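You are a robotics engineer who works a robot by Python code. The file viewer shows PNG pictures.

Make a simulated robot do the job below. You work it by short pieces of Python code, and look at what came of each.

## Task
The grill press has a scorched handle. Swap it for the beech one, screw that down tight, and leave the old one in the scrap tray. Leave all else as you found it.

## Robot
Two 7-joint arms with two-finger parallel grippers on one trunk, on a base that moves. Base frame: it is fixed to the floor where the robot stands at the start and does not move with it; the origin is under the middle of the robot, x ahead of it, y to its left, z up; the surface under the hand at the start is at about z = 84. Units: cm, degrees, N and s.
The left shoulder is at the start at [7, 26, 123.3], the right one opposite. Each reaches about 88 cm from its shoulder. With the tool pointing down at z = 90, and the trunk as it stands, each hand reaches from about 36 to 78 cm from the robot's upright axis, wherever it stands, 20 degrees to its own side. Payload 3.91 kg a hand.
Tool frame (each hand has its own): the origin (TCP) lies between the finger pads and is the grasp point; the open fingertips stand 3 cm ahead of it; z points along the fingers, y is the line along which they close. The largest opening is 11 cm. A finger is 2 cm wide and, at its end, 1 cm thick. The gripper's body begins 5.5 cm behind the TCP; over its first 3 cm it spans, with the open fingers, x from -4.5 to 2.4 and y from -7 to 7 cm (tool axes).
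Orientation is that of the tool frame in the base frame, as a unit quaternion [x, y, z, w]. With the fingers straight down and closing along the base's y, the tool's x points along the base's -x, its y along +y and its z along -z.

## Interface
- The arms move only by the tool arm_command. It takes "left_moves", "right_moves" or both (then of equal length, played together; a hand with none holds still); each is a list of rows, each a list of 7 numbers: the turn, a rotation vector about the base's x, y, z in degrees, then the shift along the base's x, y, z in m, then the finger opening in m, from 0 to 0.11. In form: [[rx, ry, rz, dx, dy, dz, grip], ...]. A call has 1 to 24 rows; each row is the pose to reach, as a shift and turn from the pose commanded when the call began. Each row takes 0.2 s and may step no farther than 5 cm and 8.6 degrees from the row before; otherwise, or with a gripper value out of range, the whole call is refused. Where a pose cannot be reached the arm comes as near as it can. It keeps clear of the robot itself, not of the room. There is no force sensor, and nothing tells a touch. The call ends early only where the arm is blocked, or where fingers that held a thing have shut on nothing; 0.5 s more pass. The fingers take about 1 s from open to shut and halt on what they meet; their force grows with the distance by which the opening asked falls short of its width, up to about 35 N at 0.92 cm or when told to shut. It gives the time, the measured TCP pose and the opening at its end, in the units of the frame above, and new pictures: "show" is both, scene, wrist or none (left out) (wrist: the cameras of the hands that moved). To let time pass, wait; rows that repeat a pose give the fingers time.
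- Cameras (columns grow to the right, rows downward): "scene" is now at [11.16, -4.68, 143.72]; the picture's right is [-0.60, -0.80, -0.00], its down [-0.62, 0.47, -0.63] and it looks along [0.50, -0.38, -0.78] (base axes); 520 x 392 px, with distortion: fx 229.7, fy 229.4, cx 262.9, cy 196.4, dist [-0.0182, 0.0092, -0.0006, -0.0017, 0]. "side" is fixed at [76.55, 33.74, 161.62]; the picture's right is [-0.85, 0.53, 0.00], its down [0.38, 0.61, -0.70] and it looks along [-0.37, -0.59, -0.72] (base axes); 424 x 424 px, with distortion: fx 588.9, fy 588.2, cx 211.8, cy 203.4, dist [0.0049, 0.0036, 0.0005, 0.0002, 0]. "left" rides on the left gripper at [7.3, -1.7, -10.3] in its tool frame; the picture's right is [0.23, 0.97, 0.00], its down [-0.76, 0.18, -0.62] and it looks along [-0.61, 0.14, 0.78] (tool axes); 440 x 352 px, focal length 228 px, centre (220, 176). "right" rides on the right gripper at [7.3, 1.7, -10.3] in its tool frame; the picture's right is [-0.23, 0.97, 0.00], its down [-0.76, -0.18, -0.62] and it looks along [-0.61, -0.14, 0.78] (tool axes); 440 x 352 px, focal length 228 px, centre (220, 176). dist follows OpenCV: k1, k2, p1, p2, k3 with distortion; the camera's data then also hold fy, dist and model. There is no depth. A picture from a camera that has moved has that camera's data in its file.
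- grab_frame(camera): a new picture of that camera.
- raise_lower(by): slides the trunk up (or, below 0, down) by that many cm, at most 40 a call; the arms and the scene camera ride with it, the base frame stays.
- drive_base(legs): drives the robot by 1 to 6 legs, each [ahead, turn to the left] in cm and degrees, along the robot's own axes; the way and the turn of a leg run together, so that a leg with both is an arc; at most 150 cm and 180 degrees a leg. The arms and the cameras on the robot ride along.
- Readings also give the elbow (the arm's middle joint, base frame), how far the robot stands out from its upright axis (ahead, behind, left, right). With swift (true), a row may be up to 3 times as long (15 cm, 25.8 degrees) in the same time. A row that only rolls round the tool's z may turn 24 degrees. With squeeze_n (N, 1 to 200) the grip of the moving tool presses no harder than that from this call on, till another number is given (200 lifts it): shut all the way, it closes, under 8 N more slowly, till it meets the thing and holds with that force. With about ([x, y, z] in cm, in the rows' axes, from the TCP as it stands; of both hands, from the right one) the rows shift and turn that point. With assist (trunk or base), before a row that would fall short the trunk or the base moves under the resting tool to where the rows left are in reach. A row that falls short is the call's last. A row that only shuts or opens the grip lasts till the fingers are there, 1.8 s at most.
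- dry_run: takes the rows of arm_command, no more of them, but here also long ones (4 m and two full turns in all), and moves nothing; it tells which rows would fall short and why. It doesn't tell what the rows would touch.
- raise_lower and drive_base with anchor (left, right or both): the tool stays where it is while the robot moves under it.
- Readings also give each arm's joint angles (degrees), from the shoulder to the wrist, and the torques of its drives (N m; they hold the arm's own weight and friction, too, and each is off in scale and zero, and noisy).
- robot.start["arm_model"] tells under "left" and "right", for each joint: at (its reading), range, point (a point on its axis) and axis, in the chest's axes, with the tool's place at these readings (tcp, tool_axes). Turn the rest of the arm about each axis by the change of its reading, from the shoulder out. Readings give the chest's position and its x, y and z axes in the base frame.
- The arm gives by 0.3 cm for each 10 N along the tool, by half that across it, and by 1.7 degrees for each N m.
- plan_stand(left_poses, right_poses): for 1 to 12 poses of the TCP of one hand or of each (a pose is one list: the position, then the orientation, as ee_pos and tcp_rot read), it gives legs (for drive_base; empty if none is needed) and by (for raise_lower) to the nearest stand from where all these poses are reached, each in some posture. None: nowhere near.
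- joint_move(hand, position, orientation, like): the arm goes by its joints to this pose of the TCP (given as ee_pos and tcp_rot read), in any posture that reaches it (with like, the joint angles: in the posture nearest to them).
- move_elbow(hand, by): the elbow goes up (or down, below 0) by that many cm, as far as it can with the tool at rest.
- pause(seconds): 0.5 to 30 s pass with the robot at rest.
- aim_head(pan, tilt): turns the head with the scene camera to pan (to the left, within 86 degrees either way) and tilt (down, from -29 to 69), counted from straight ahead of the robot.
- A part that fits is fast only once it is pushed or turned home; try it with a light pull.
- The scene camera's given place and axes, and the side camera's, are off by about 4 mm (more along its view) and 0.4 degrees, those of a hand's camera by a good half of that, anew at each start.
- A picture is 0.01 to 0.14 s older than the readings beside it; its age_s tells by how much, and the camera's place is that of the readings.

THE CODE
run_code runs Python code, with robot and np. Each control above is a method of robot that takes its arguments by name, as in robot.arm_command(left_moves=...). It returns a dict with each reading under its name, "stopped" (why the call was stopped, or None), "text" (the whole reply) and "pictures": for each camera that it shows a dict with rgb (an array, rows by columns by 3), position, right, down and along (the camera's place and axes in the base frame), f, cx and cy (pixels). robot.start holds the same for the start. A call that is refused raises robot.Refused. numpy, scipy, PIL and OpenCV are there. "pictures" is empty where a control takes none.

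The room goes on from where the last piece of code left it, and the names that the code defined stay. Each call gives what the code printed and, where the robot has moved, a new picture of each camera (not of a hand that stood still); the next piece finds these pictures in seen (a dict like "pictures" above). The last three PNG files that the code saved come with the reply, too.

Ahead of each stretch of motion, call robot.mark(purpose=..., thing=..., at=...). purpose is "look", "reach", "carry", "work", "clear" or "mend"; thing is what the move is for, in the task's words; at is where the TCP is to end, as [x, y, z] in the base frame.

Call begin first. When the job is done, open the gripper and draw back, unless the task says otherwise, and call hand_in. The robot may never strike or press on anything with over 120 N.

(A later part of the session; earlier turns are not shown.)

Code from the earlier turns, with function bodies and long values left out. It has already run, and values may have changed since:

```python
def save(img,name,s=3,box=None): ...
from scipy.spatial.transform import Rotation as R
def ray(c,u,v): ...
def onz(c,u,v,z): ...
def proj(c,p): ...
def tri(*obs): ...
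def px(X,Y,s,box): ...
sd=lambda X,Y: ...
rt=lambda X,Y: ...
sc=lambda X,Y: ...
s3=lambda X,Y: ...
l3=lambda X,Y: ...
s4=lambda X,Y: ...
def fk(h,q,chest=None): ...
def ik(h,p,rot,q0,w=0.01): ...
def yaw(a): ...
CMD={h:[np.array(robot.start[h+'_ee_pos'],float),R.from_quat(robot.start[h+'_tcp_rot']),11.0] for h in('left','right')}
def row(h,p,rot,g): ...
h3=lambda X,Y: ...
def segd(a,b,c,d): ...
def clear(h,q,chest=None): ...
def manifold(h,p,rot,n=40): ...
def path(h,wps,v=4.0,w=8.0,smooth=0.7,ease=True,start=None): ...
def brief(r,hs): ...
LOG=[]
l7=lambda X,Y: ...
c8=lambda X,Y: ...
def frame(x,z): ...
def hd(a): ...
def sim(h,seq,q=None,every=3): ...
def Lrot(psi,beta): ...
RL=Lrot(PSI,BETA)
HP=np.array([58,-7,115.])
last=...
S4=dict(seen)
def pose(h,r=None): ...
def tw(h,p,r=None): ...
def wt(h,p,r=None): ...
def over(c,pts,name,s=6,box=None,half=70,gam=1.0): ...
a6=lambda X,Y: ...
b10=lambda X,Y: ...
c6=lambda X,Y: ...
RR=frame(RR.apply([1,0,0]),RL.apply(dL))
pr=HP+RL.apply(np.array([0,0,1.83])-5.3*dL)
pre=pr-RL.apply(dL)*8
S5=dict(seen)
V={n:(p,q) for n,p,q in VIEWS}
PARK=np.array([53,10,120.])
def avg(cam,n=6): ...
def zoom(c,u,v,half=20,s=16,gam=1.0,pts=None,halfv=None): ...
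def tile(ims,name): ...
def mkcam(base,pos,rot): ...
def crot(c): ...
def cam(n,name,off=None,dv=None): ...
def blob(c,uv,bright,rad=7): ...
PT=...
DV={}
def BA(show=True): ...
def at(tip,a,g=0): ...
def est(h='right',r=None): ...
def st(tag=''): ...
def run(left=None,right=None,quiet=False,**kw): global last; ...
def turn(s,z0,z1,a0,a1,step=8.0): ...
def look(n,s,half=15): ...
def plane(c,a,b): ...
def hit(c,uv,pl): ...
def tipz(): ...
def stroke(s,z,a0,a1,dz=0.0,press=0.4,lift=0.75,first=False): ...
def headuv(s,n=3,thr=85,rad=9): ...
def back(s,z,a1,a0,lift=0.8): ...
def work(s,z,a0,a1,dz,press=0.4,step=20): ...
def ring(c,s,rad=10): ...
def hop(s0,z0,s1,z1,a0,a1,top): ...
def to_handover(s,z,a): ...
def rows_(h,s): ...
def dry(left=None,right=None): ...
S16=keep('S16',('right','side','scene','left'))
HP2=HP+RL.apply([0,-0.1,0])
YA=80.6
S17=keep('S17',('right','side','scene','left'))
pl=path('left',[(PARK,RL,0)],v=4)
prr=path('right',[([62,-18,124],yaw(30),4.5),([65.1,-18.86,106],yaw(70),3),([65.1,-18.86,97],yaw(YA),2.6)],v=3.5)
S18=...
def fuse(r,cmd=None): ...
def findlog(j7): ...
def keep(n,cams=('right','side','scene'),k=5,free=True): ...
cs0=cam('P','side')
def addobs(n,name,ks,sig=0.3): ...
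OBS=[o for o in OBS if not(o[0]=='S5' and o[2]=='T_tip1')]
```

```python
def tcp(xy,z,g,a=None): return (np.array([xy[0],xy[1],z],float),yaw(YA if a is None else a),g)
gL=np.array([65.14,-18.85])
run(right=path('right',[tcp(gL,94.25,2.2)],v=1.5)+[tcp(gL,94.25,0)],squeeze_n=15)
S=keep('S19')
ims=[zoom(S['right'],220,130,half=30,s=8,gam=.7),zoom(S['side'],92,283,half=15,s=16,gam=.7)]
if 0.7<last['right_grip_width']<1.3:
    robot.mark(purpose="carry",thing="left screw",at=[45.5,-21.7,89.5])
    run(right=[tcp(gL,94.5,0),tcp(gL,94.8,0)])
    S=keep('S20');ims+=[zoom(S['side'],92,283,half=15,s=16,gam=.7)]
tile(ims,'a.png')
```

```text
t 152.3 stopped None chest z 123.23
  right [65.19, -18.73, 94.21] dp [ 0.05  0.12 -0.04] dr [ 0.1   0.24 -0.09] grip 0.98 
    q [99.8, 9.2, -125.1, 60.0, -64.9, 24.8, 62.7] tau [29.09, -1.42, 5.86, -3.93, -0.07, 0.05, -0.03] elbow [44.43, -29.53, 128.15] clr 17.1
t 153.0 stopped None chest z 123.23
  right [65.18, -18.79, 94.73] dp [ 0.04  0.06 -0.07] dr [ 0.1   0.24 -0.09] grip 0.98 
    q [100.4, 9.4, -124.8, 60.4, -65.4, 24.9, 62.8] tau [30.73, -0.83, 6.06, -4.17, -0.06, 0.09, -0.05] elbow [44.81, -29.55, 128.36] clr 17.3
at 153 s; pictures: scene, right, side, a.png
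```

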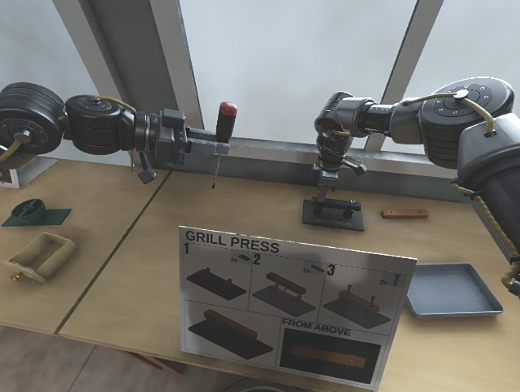

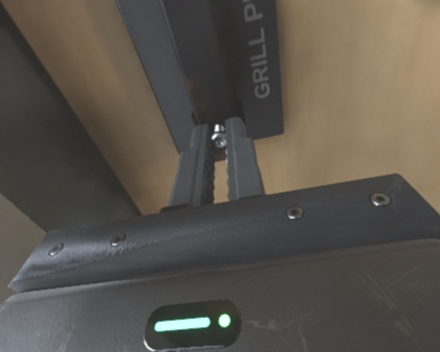

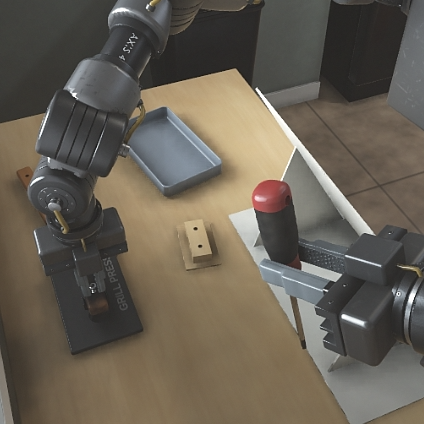

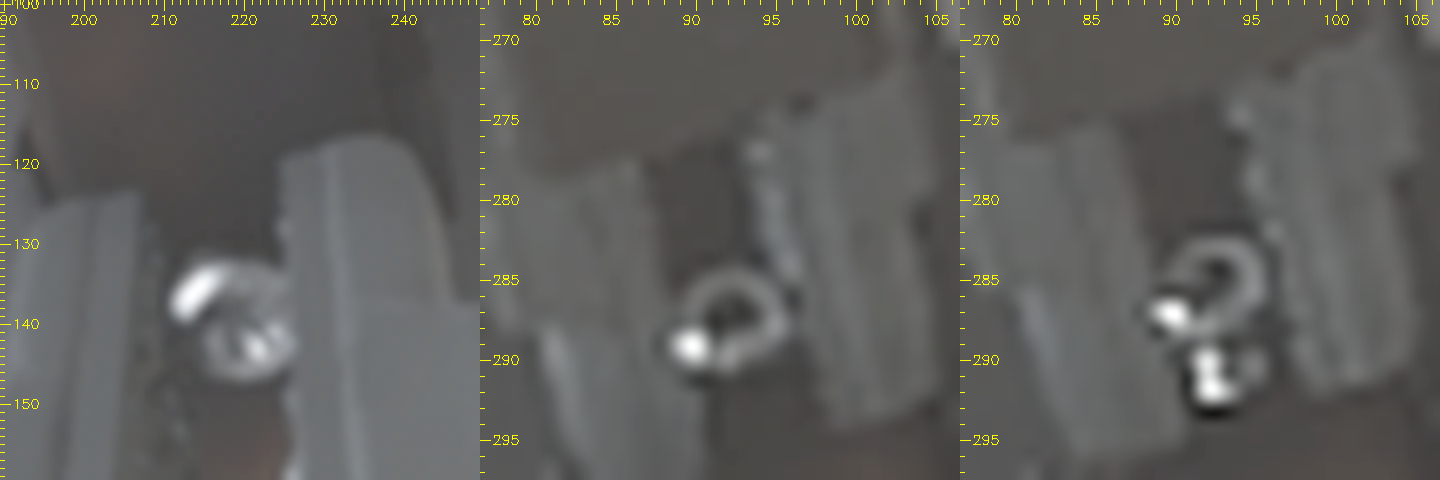

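```python
k1=PT['k1'][:2].copy();k2=PT['k2'][:2].copy()
prr=[tcp(gL,95.6,0),tcp(gL,96.8,0),tcp(gL,98,0)]+path('right',[tcp([62,-19.3],99,0),tcp([48,-21.4],96,0),tcp(k1,94,0),tcp(k1,92.2,0)],v=3,start=tcp(gL,98,0))
sim('right',prr+[tcp(k1,89.5,0),tcp(k2,89.5,0)],every=2)
if dry(right=prr):
    run(right=prr)
    S=keep('S21')
    tile([zoom(S['right'],220,125,half=30,s=10,gam=.8),zoom(S['side'],199,236,half=20,s=15,gam=.8)],'a.png')
```

```text
0 [ 65.14 -18.85  95.6 ] [ 101.   10. -125.   61.  -66.   25.   63.] 0.0 clr 17.7
2 [ 65.14 -18.85  98.  ] [ 104.   10. -124.   62.  -68.   27.   63.] 0.0 clr 18.6
4 [ 61.25 -19.42  98.58] [ 106.   16. -120.   77.  -68.   21.   70.] 0.01 clr 19.9
6 [ 55.6  -20.26  97.63] [ 106.   23. -118.   94.  -68.   13.   80.] 0.01 clr 20.9
8 [ 49.98 -21.1   96.33] [ 106.   28. -117.  109.  -67.    7.   89.] 0.0 clr 17.3
10 [ 45.89 -21.65  93.17] [ 103.   30. -118.  117.  -66.    0.   94.] 0.0 clr 12.8
12 [ 45.5 -21.7  89.5] [  98.   29. -120.  115.  -64.   -4.   93.] 0.0 clr 12.5
13 [ 44.15 -25.48  89.5 ] [  99.   36. -121.  119.  -63.   -6.   89.] 0.0 clr 11.9
12 rows: every row is in reach
t 155.9 stopped None chest z 123.19
  right [45.5, -21.67, 92.21] dp [-0.    0.03  0.01] dr [ 0.09  0.07 -0.09] grip 0.98 
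    q [101.0, 30.0, -117.4, 117.1, -66.3, -1.0, 94.1] tau [22.48, -0.75, 7.56, -0.87, 0.06, -0.11, 0.0] elbow [40.46, -42.6, 128.65] clr 12.5
at 156 s; pictures: scene, right, side, a.png
```

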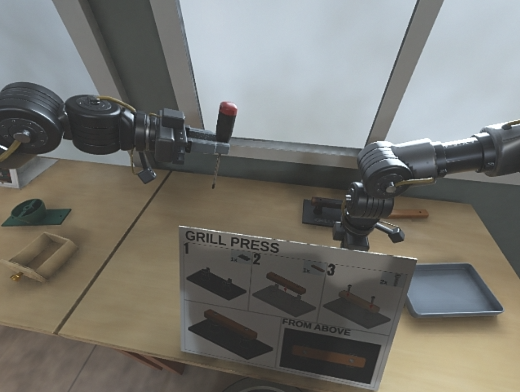

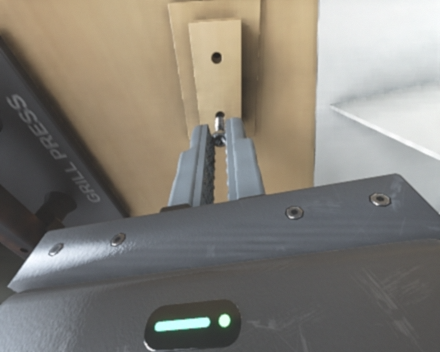

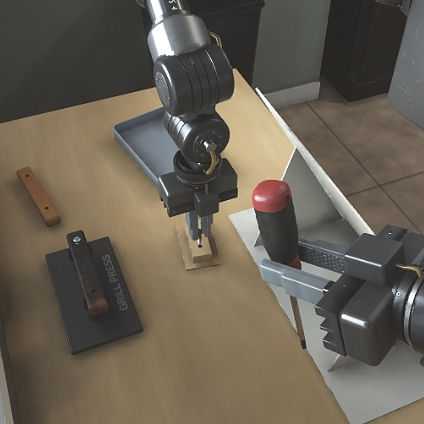

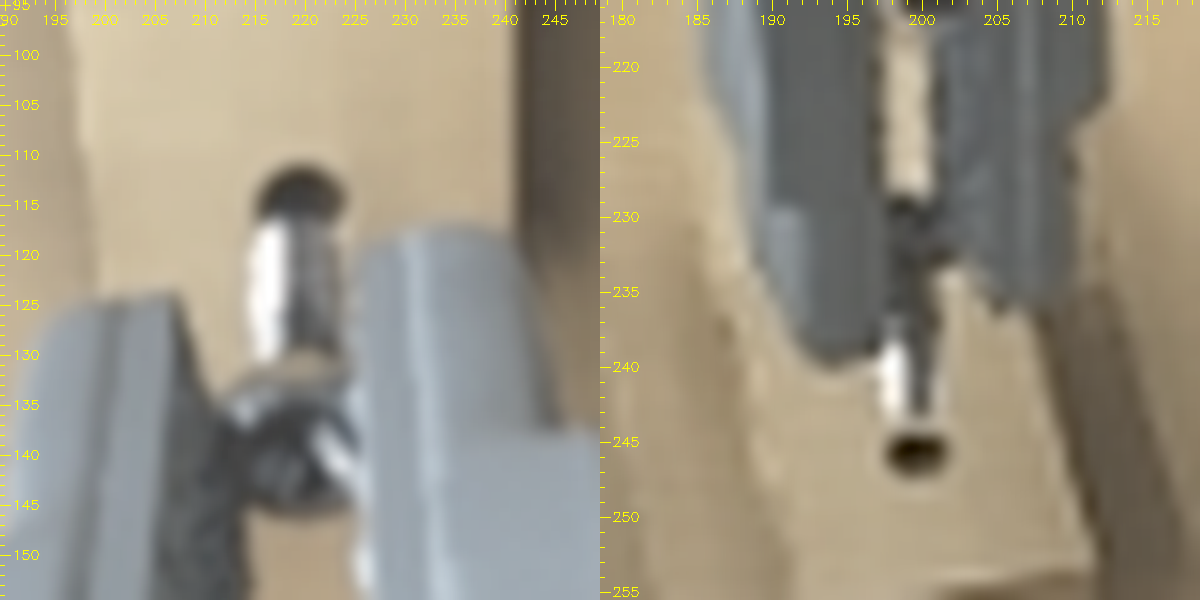

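```python
addobs('S21','right','k2');OBS.append(('S21','right','k1',np.array([219.5,114.75]),.3))
BA(['k1','k2','uL','uR'])
cr=cam('S21','right',dv=DV['S21']);cs_=cam('S21','side')
hole=tri((cr,219.5,114.75),(cs_,199.62,245.75));tp=tri((cr,218.8,119.7),(cs_,199.2,242.6));hdp=tri((cr,219.5,139.3),(cs_,198.8,231.5))
print(hole,tp,hdp,V['S21'][1][0]+DV['S21'][:3])
print(proj(cr,[hole[0]+[0,0,z] for z in(0,.5,1,3.5)]),proj(cs_,[hole[0]+[0,0,z] for z in(0,.5,1,3.5)]))
```

```text
S21 right k2 [216.18  56.57] (array([216.07,  57.42]), np.float64(10.53898742338449))
cost 9.0 n 57
right [-0.18 -0.04 -0.07 -0.32  0.01  0.17] [0.07 0.07 0.14 0.13 0.1  0.08]
side [-0.   -0.17 -0.12 -0.08 -0.36  0.28] [0.25 0.22 0.29 0.17 0.13 0.19]
scene [-0.06 -0.08 -0.   -0.07  0.12  0.08] [0.36 0.33 0.36 0.27 0.25 0.38]
k1 [ 45.52 -21.69  85.97] [0.06 0.04 0.19]
k2 [ 44.18 -25.45  85.98] [0.06 0.04 0.2 ]
uL [ 65.16 -18.88  91.88] [0.05 0.05 0.18]
uR [ 63.51 -28.79  91.89] [0.06 0.07 0.2 ]
(array([ 45.51, -21.69,  85.98]), [0.0, 0.0]) (array([ 45.57, -21.7 ,  86.82]), [0.0, 0.0]) (array([ 45.56, -21.65,  89.65]), [0.02, 0.02]) [ 45.51 -21.68  92.19]
[[219.53 114.75]
 [219.54 117.53]
 [219.55 120.43]
 [219.62 137.25]] [[199.61 245.75]
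 [199.54 243.82]
 [199.47 241.87]
 [199.12 231.91]]
at 156 s; pictures: none, as the robot has not moved
```

```python
p1=np.array([45.44,-21.69])
run(right=[tcp(p1,91.8,0),tcp(p1,91.45,0)])
def show(n,s,free=True):
    S=keep(n,free=free);u,v=proj(cam(n,'side'),s)
    tile([zoom(S['right'],220,125,half=25,s=12,gam=.8,pts=proj(cam(n,'right'),s)),zoom(S['side'],u,v-7,half=15,s=20,gam=.8,pts=[u,v])],'a.png');return S
S=show('S22',PT['k1']);c=cam('S22','right');print(proj(c,PT['k2']),blob(c,proj(c,PT['k2']),False,8))
```

```text
t 156.6 stopped None chest z 123.19
  right [45.5, -21.7, 91.48] dp [ 0.06 -0.01  0.03] dr [ 0.1   0.24 -0.09] grip 0.98 
    q [100.0, 30.0, -117.7, 116.7, -65.9, -1.9, 93.6] tau [24.06, -1.93, 7.78, -1.72, -0.04, -0.15, 0.04] elbow [40.85, -42.29, 127.84] clr 12.4
[215.3   60.84] (array([215.32,  61.51]), np.float64(11.063008236355405))
at 157 s; pictures: scene, right, side, a.png
```

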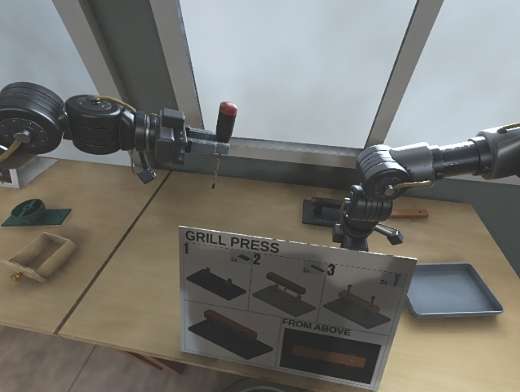

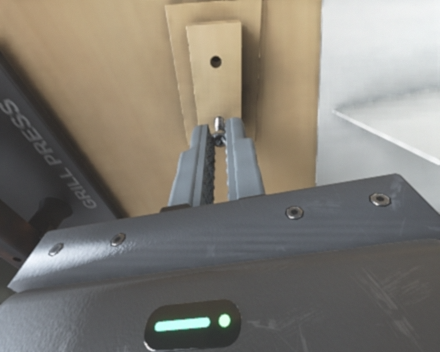

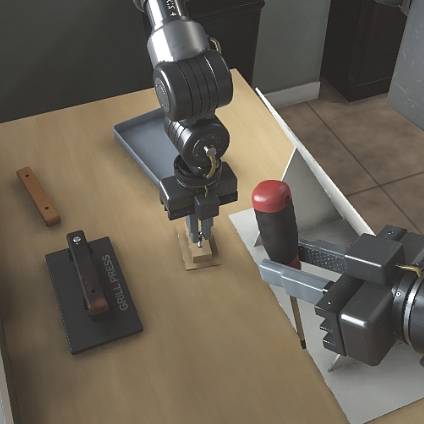

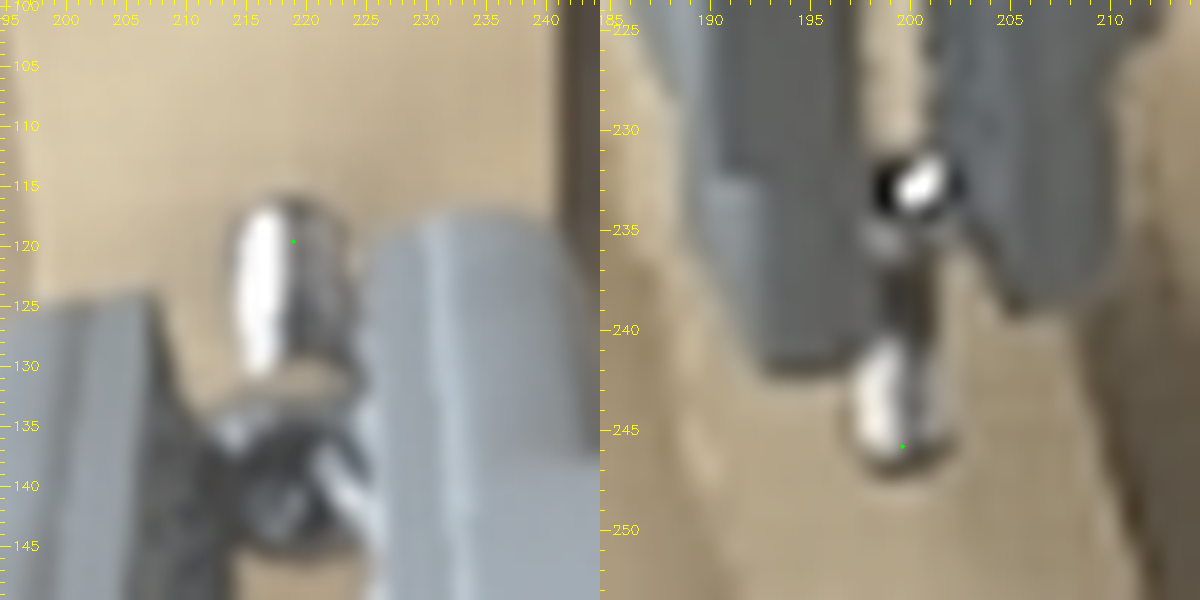

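```python
def fz(r0,r1=None):
    """rough upward force on the tool from the change of the drive torques"""
    r1=last if r1 is None else r1
    p,_,pts,ax=fk('right',r1['right_joint angles']);J=np.cross(ax,p-pts)[:,2]/100
    d=np.array(r1['right_joint torques'])-r0['right_joint torques'];w=1/np.array([.6,.6,.35,.35,.15,.15,.05])**2
    return -float((J*w)@d/((J*w)@J))
r0=dict(last);r0['right_joint torques']=(np.array(LOG[-1]['right_joint torques'])+LOG[-2]['right_joint torques'])/2
run(right=[tcp(p1,91.2,0),tcp(p1,90.95,0)]);print('F',fz(r0))
if fz(r0)<4:
    run(right=[tcp(p1,90.5,0),tcp(p1,90.2,0),tcp(p1,90.0,0)]);print('F',fz(r0))
S=show('S23',PT['k1'])
```

```text
t 157.3 stopped None chest z 123.19
  right [45.58, -21.7, 90.95] dp [ 0.14 -0.01  0.  ] dr [ 0.1   0.24 -0.09] grip 0.98 
    q [99.3, 29.8, -117.8, 116.2, -65.7, -2.4, 93.3] tau [23.29, -1.97, 7.97, -0.93, 0.03, -0.12, 0.01] elbow [41.02, -42.28, 127.12] clr 12.5
F -0.6784201771404309
t 158.3 stopped None chest z 123.19
  right [45.54, -21.66, 89.9] dp [ 0.1   0.03 -0.1 ] dr [ 0.1   0.24 -0.09] grip 0.98 
    q [98.1, 29.7, -118.1, 115.6, -65.3, -3.5, 92.8] tau [22.57, -1.84, 7.65, -1.1, 0.11, -0.15, -0.05] elbow [40.97, -42.26, 126.78] clr 12.5
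F 0.9462668755462829
at 158 s; pictures: scene, right, side, a.png
```

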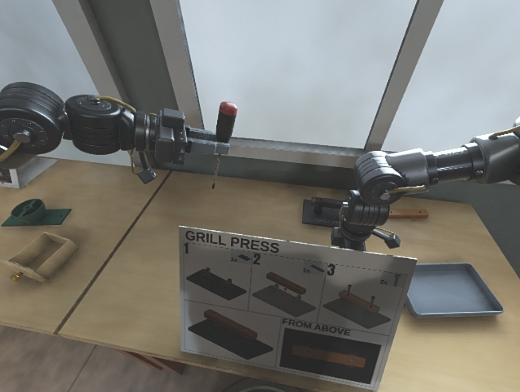

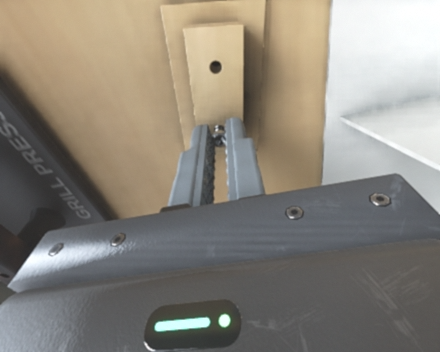

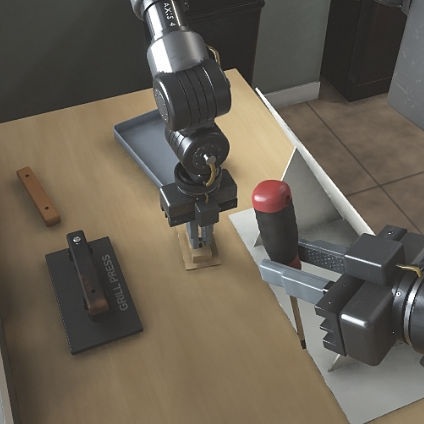

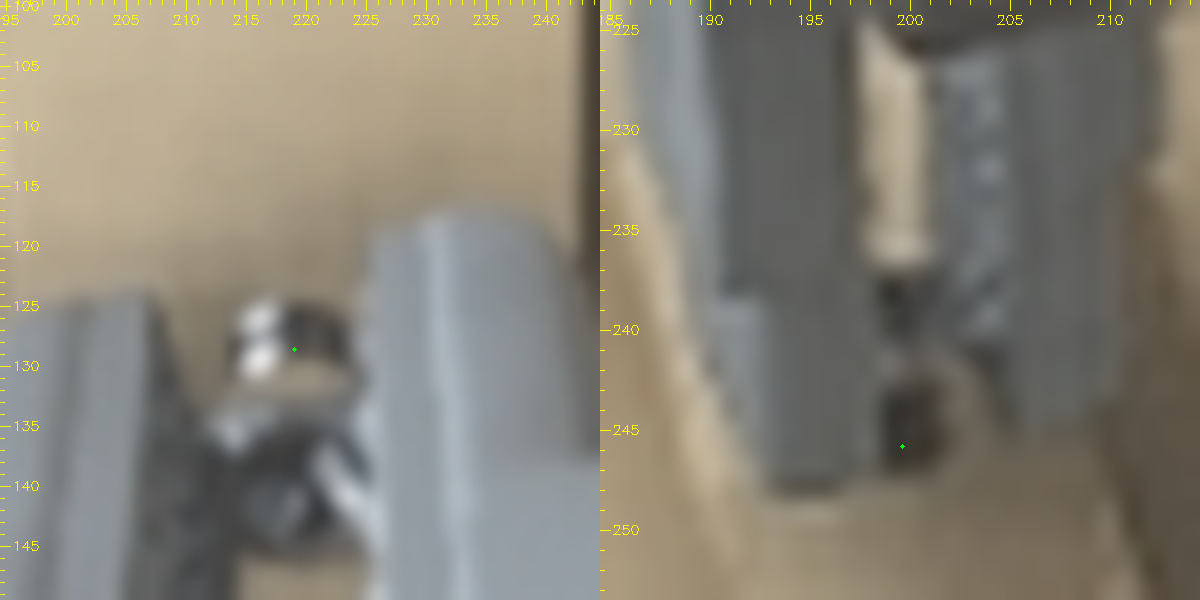

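```python
robot.mark(purpose="clear",thing="left screw",at=[*p1,93.0])
gR=np.array([63.49,-28.77])
run(right=[tcp(p1,89.85,0),tcp(p1,89.85,2.2)],quiet=True)
S=show('S24',PT['k1'])
robot.mark(purpose="reach",thing="right screw",at=[*gR,94.25])
prr=path('right',[tcp(p1,94,2.2),tcp([55,-25.5],98,2.2),tcp(gR,98,2.2),tcp(gR,94.25,2.2)],v=3)
run(right=prr)
S=keep('S25');u,v=proj(cam('S25','side'),PT['uR'])
tile([zoom(S['right'],220,130,half=30,s=8,gam=.7),zoom(S['side'],u,v-4,half=15,s=16,gam=.7),zoom(S['side'],199,238,half=15,s=16,gam=.8)],'b.png')
```

```text
t 161.5 stopped None chest z 123.23
  right [63.37, -28.74, 94.2] dp [-0.12  0.03 -0.05] dr [ 0.03  0.32 -0.09] grip 2.16 
    q [101.2, 22.4, -124.5, 68.4, -65.4, 20.6, 56.7] tau [28.51, -2.29, 6.73, -3.47, 0.1, -0.13, 0.07] elbow [42.74, -38.1, 128.39] clr 19.4
at 161 s; pictures: scene, right, side, a.png, b.png
```

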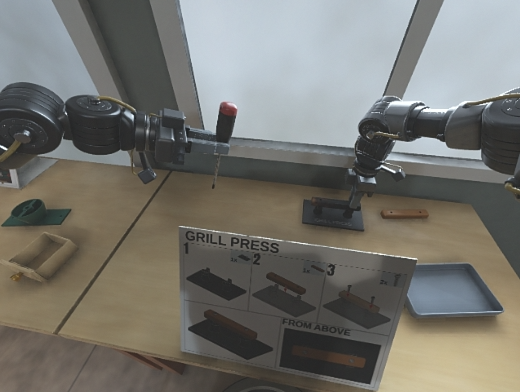

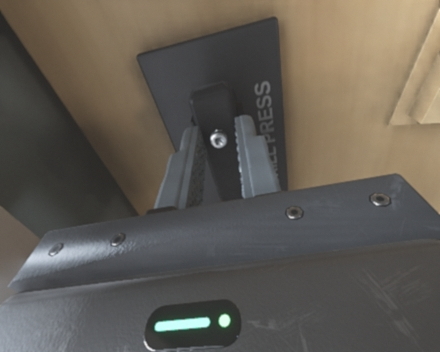

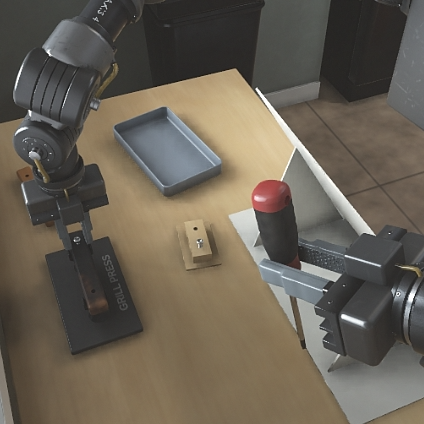

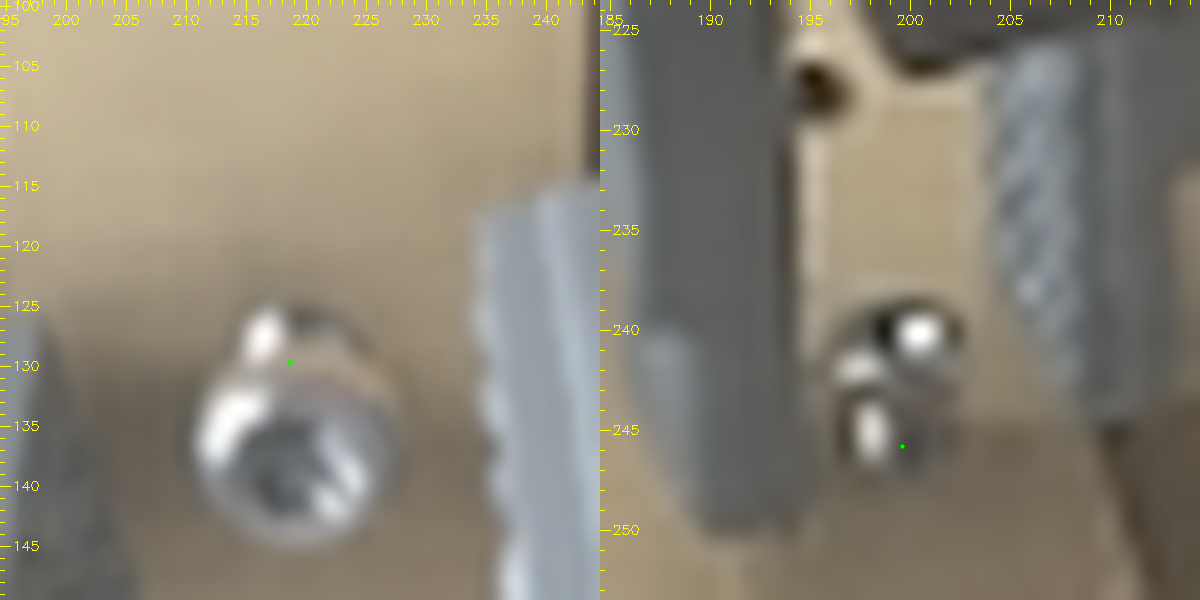

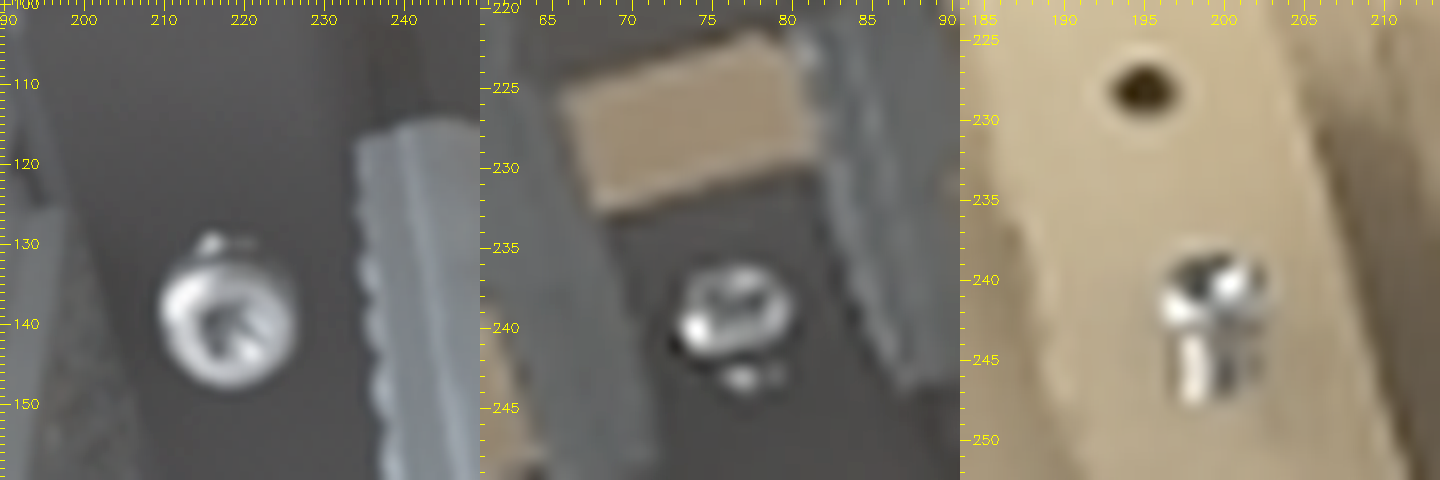

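```python
gR=np.array([63.56,-28.77])
run(right=[tcp(gR,94.25,2.2),tcp(gR,94.25,0)],squeeze_n=15);r0=last
assert 0.8<last['right_grip_width']<1.2
robot.mark(purpose="carry",thing="right screw",at=[44.13,-25.45,89.8])
run(right=[tcp(gR,94.5,0),tcp(gR,94.85,0)]);print('F',fz(r0))
S=keep('S26');tile([zoom(S['right'],220,130,half=30,s=8,gam=.7),zoom(S['side'],76,235,half=15,s=16,gam=.7)],'b.png')
if abs(fz(r0))<4.5 and last['right_grip_width']>0.8:
    p2=np.array([44.14,-25.45])
    prr=[tcp(gR,95.6,0),tcp(gR,96.8,0),tcp(gR,98,0)]+path('right',[tcp([60,-28.2],99,0),tcp([47,-26],96,0),tcp(p2,94,0),tcp(p2,91.9,0)],v=3,start=tcp(gR,98,0))
    run(right=prr);S=show('S27',PT['k2'])
```

```text
t 162.7 stopped None chest z 123.23
  right [63.52, -28.77, 94.21] dp [-0.04  0.   -0.04] dr [ 0.01  0.16 -0.01] grip 0.99 
    q [101.1, 22.3, -124.5, 68.0, -65.3, 20.7, 56.5] tau [28.5, -1.33, 6.66, -3.37, 0.02, -0.08, -0.03] elbow [42.62, -38.07, 128.33] clr 19.3
t 163.4 stopped None chest z 123.23
  right [63.53, -28.79, 94.95] dp [-0.03 -0.02  0.1 ] dr [ 0.01  0.16 -0.09] grip 0.99 
    q [101.7, 22.4, -124.4, 68.1, -65.9, 21.0, 56.4] tau [29.36, -2.52, 6.83, -3.83, -0.11, 0.04, -0.04] elbow [42.55, -37.73, 128.82] clr 19.5
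F -1.598690590814712
t 166.3 stopped None chest z 123.26
  right [44.08, -25.53, 91.72] dp [-0.06 -0.08 -0.18] dr [-0.06  0.25 -0.09] grip 0.99 
    q [100.9, 36.3, -118.5, 120.5, -66.7, -3.0, 90.8] tau [22.71, -2.08, 7.75, -0.85, -0.04, -0.08, -0.06] elbow [38.84, -46.2, 128.01] clr 11.7
at 166 s; pictures: scene, right, side, b.png, a.png
```

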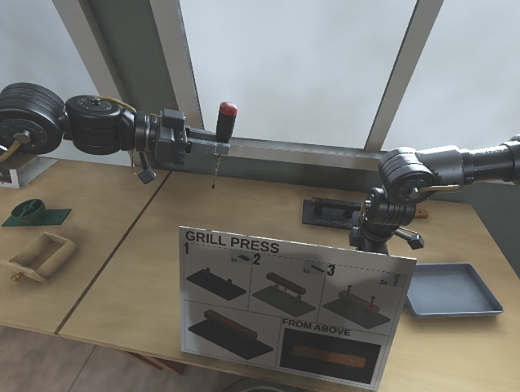

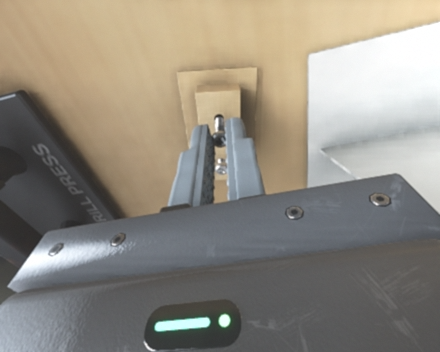

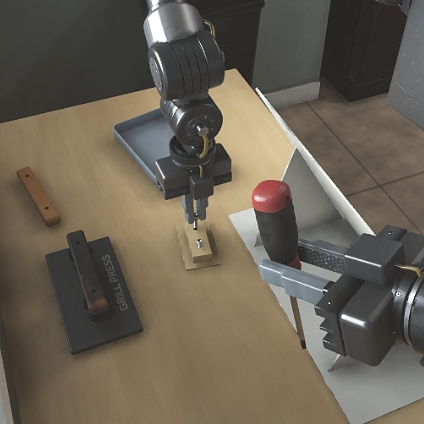

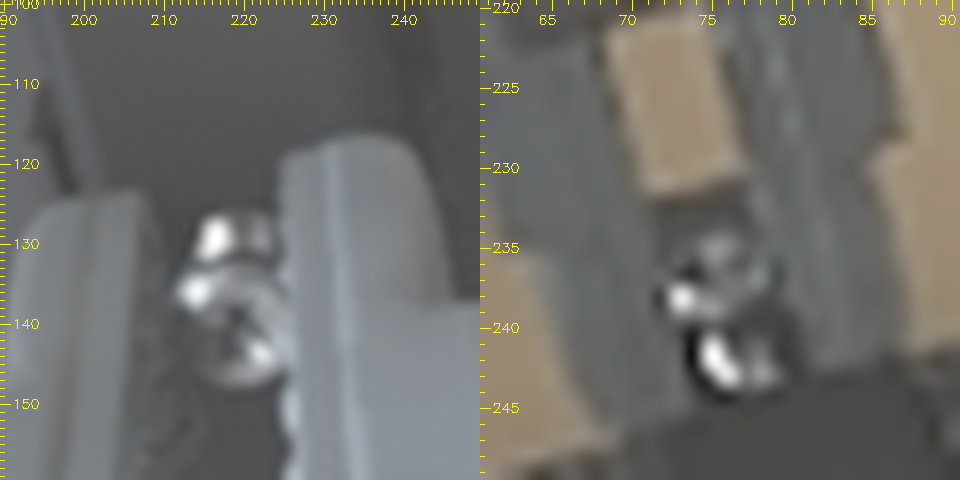

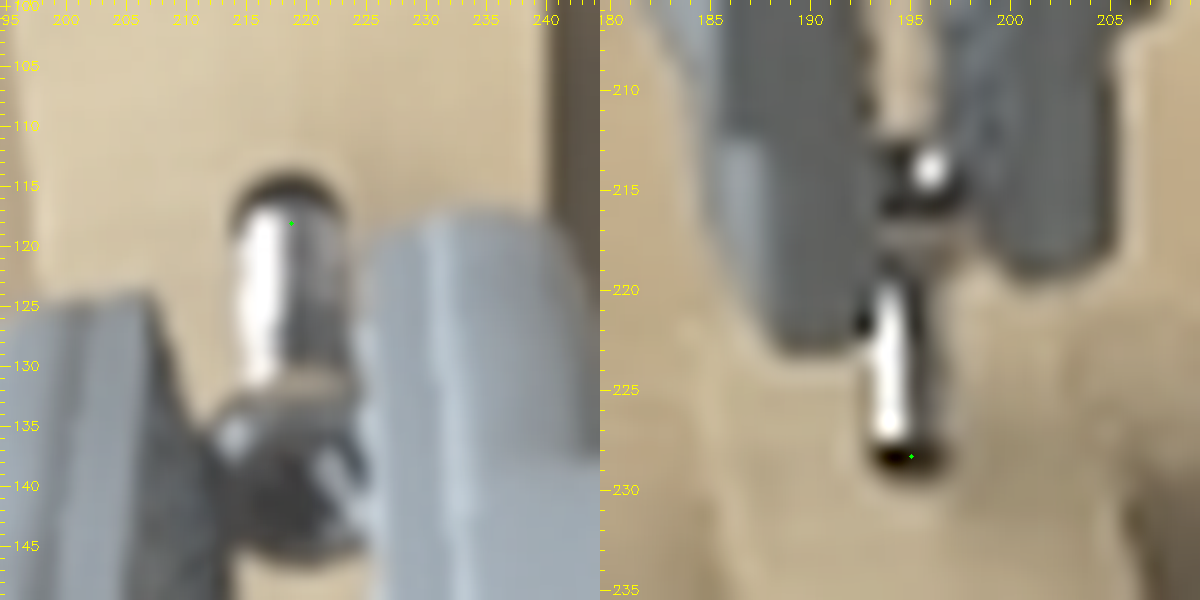

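```python
r0=last
run(right=[tcp(p2,91.5,0),tcp(p2,91.2,0),tcp(p2,90.95,0)],quiet=True);F=fz(r0);print('F',F)
assert F<4
run(right=[tcp(p2,90.5,0),tcp(p2,90.1,0),tcp(p2,89.85,0)],quiet=True);F=fz(r0);print('F',F)
S=show('S28',PT['k2'])
assert F<4
robot.mark(purpose="clear",thing="right screw",at=[*p2,93.0])
run(right=[tcp(p2,89.85,2.2)],quiet=True);S=show('S29',PT['k2'])
HC=(PT['sL']+PT['sR'])[:2]/2;print(HC,np.degrees(np.arctan2(*(PT['sL']-PT['sR'])[1::-1])))
robot.mark(purpose="reach",thing="scorched handle",at=[*HC,92.35])
run(right=path('right',[tcp(p2,94,2.4),tcp([55,-24.7],98,4.6),tcp(HC,98,4.6),tcp(HC,92.35,4.6)],v=3))
S=keep('S30');save(S['right'],'b.png',3)
```

```text
F 2.3548777975163353
F 0.9766341909397832
[ 64.38 -23.86] 80.5482240083664
t 172.3 stopped None chest z 123.17
  right [64.37, -23.86, 92.39] dp [-0.01  0.    0.04] dr [ 0.22 -0.26 -0.17] grip 4.38 
    q [98.4, 16.4, -123.7, 64.2, -64.2, 20.5, 59.7] tau [30.45, -1.49, 6.09, -3.45, -0.01, 0.02, -0.05] elbow [43.8, -34.14, 126.84] clr 17.5
at 172 s; pictures: scene, right, side, a.png, b.png
```

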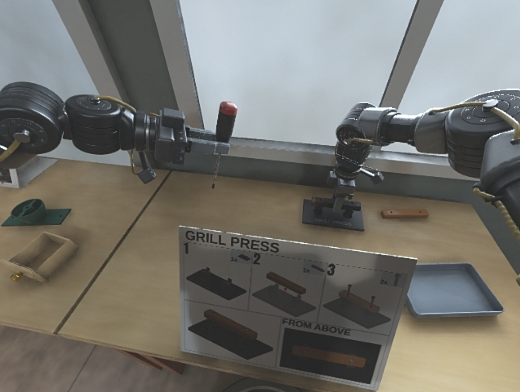

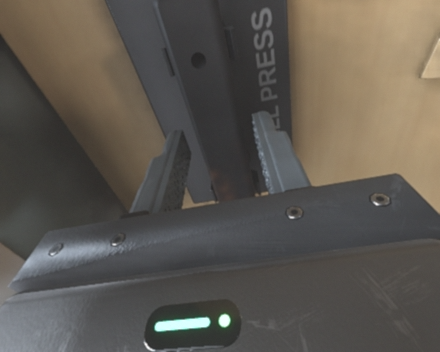

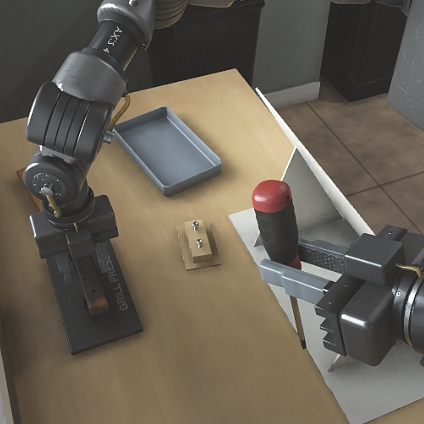

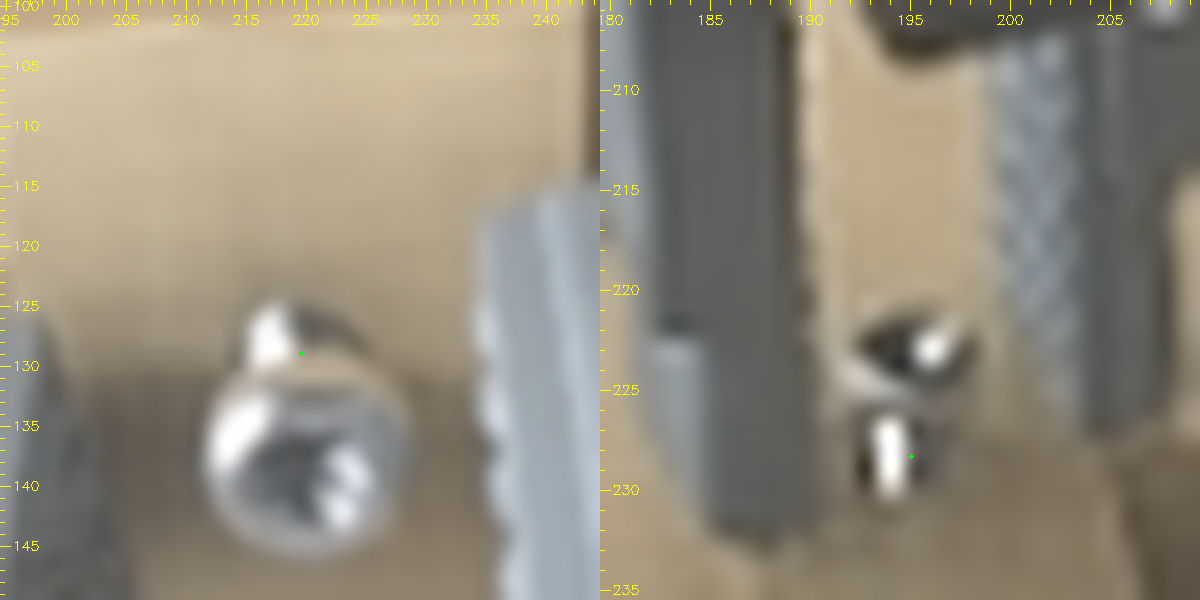

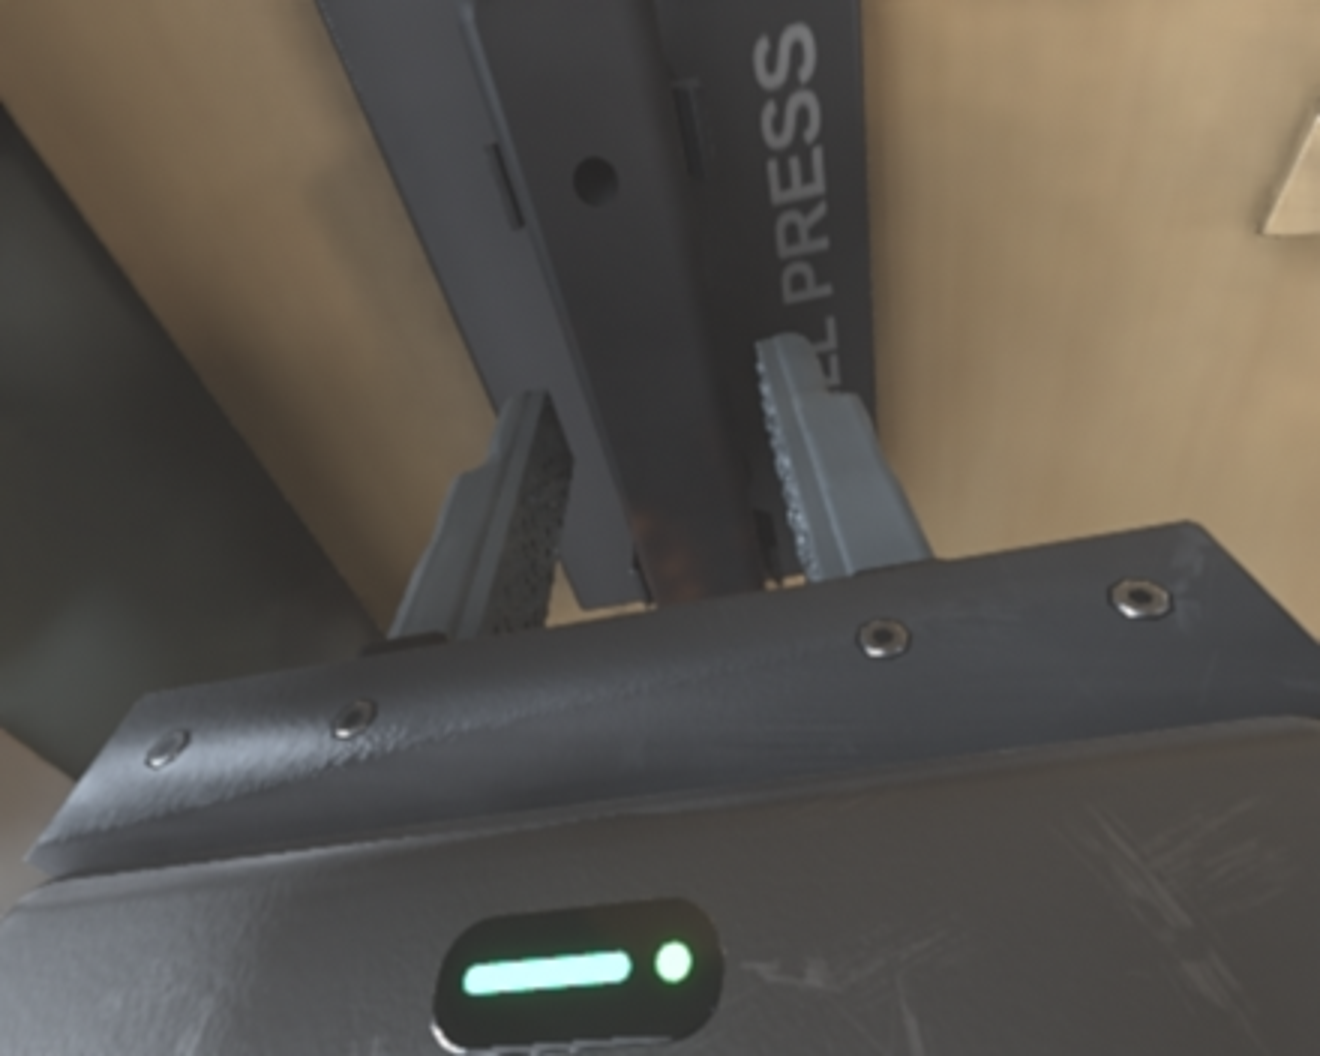

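```python
c=cam('S30','right');b=blob(c,(198,60),False,12);print(b,onz(c,*b[0],91.05))
cs0=cam('P','side');T=np.array([onz(cs0,*px(*p,3,(0,0)),87.2) for p in [(340,380),(497,318),(667,487),(497,565)]]);print(T,T.mean(0))
print('handle bottom',onz(cs0,*sd(345,540)[1:],84.0))
run(right=[tcp(HC,92.35,0)],squeeze_n=25);r0=last
S=keep('S31');print(blob(S['right'],(198,60),False,12))
robot.mark(purpose="carry",thing="scorched handle",at=[38,-46.5,87.65])
run(right=path('right',[tcp(HC,96,0)],v=1.3));print('F',fz(r0))
S=keep('S32');save(S['right'],'b.png',3);save(S['side'],'a.png',6,(20,190,170,370))
```

```text
(array([197.53,  59.45]), np.float64(14.499782061272292)) [ 63.47 -28.78  91.05]
[[ 44.71 -57.01  87.2 ]
 [ 32.46 -57.46  87.2 ]
 [ 31.88 -36.21  87.2 ]
 [ 44.29 -35.74  87.2 ]] [ 38.33 -46.6   87.2 ]
handle bottom [ 65.05 -41.09  84.  ]
t 173.3 stopped None chest z 123.17
  right [64.33, -23.84, 92.35] dp [-0.05  0.02  0.  ] dr [ 0.07 -0.09 -0.17] grip 2.71 
    q [98.4, 16.3, -123.8, 64.1, -64.3, 20.5, 59.6] tau [29.82, -0.92, 6.34, -3.13, -0.03, -0.08, 0.03] elbow [43.8, -34.14, 126.84] clr 17.5
(array([194.8 ,  60.13]), np.float64(14.419983812389017))
t 174.6 stopped None chest z 123.17
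  right [64.44, -23.76, 95.97] dp [ 0.06  0.1  -0.03] dr [ 0.15 -0.17 -0.17] grip 2.7 
    q [101.9, 16.7, -122.7, 65.3, -67.4, 22.3, 59.3] tau [30.01, -1.54, 6.51, -3.78, -0.05, 0.06, -0.03] elbow [43.61, -34.33, 129.17] clr 18.7
F -0.8776448248960594
at 175 s; pictures: scene, right, side, b.png, a.png
```

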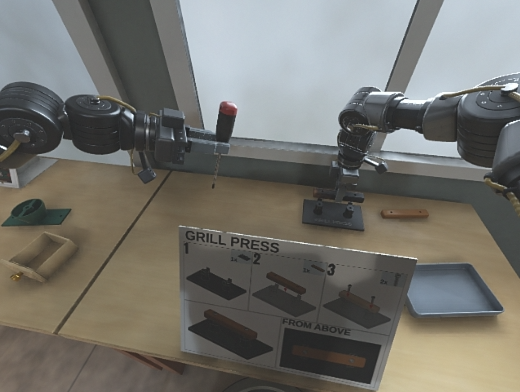

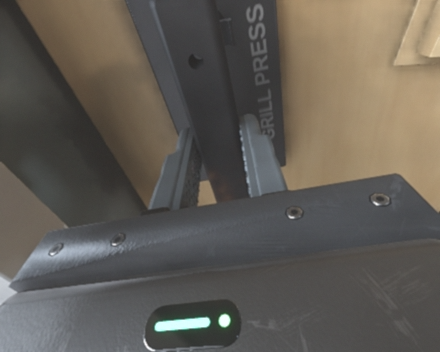

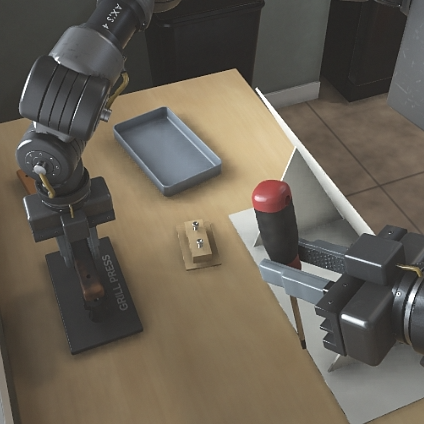

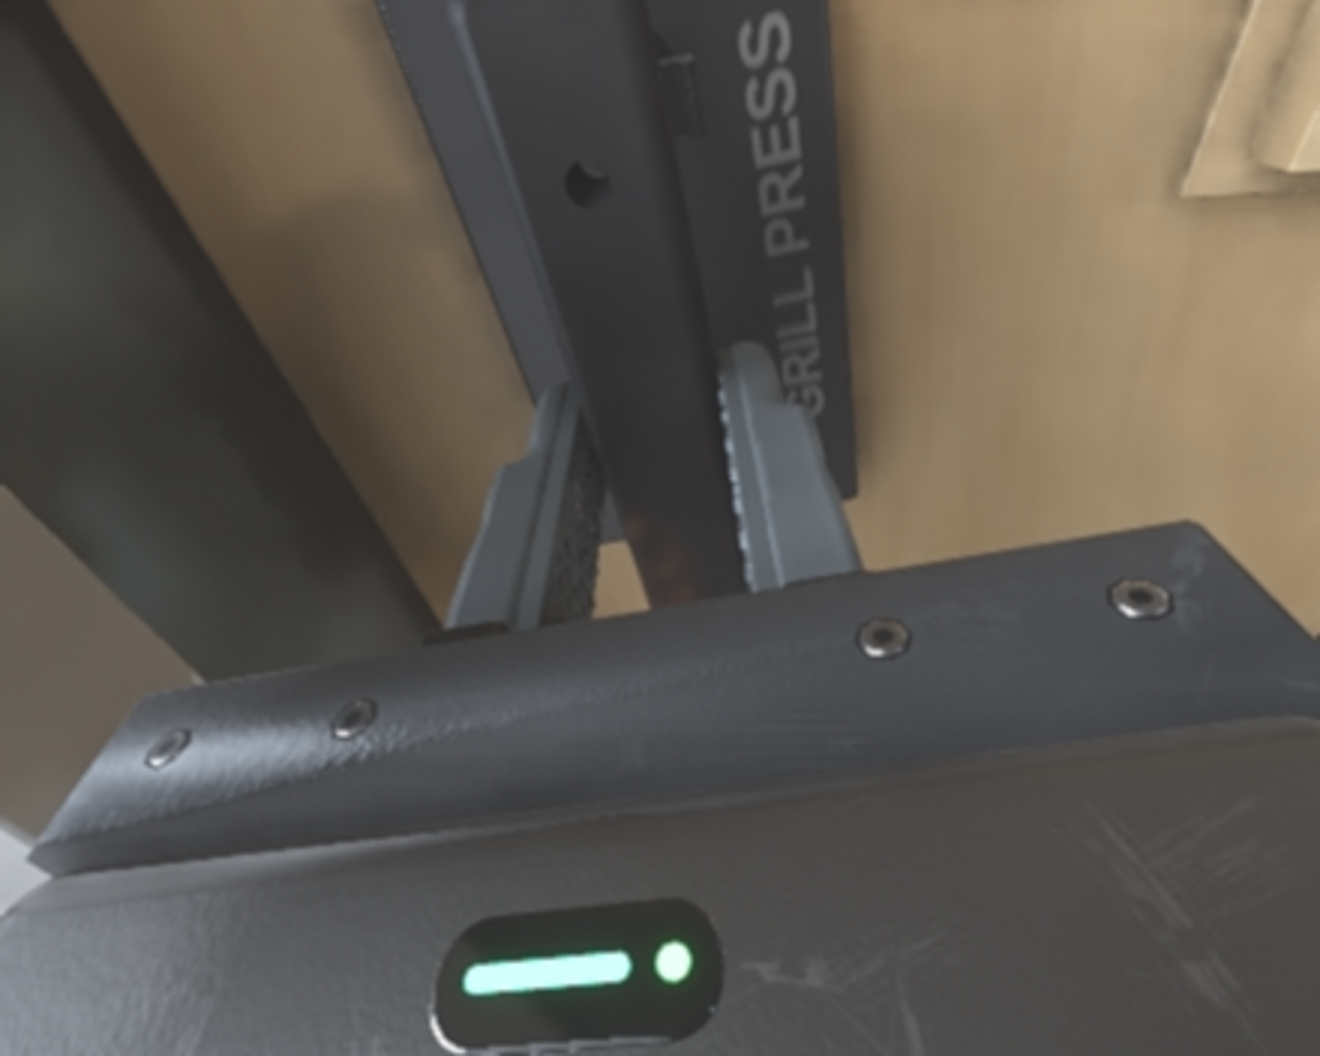

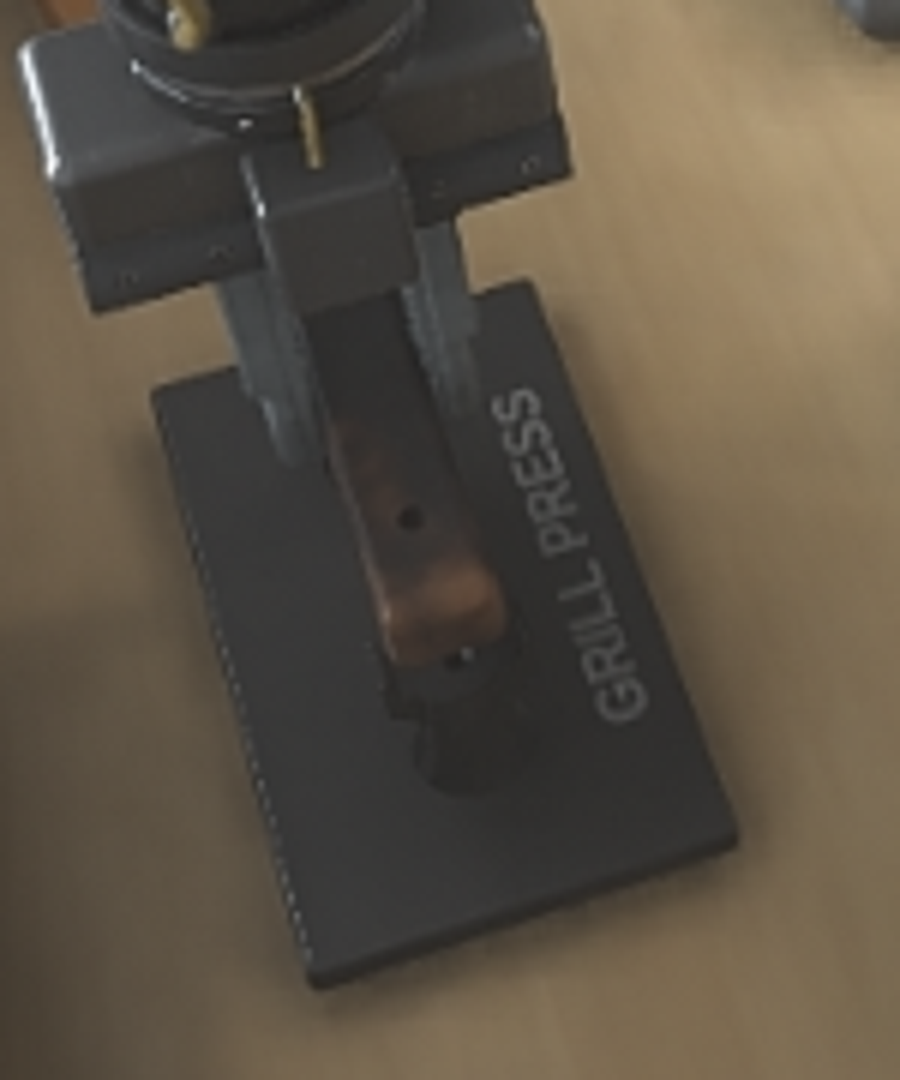

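```python
TR=np.array([38.6,-46.6])
prr=path('right',[tcp([52,-37],97,0,85),tcp(TR,95,0,90),tcp(TR,87.75,0,90)],v=3.5)
sim('right',prr,every=3)
if dry(right=prr):
    run(right=prr)
    S=keep('S33');save(S['right'],'b.png',3);save(S['side'],'a.png',5,(0,90,240,370))
```

```text
0 [ 63.48 -24.81  96.07] [ 103.   19. -122.   69.  -67.   21.   60.] 0.0 clr 19.2
3 [ 56.75 -31.96  96.62] [ 107.   35. -122.   90.  -67.   14.   61.] 0.0 clr 22.8
6 [ 49.65 -38.65  96.63] [ 111.   49. -125.  105.  -69.    8.   58.] 0.0 clr 22.4
9 [ 41.79 -44.32  95.42] [ 115.   64. -128.  117.  -71.    3.   52.] 0.0 clr 21.6
12 [ 38.6  -46.6   89.06] [ 108.   69. -132.  117.  -64.   -5.   45.] 0.0 clr 22.4
13 [ 38.6  -46.6   87.75] [ 105.   68. -132.  116.  -62.   -7.   44.] 0.0 clr 22.5
14 rows: every row is in reach
t 177.9 stopped None chest z 123.32
  right [38.65, -46.61, 87.78] dp [ 0.05 -0.01  0.03] dr [-0.08 -0.24 -0.16] grip 2.7 
    q [100.7, 69.5, -125.3, 115.9, -65.4, -7.5, 43.8] tau [14.92, -4.7, 7.29, -0.27, -0.1, -0.17, 0.0] elbow [22.82, -60.67, 124.4] clr 22.5
at 178 s; pictures: scene, right, side, b.png, a.png
```

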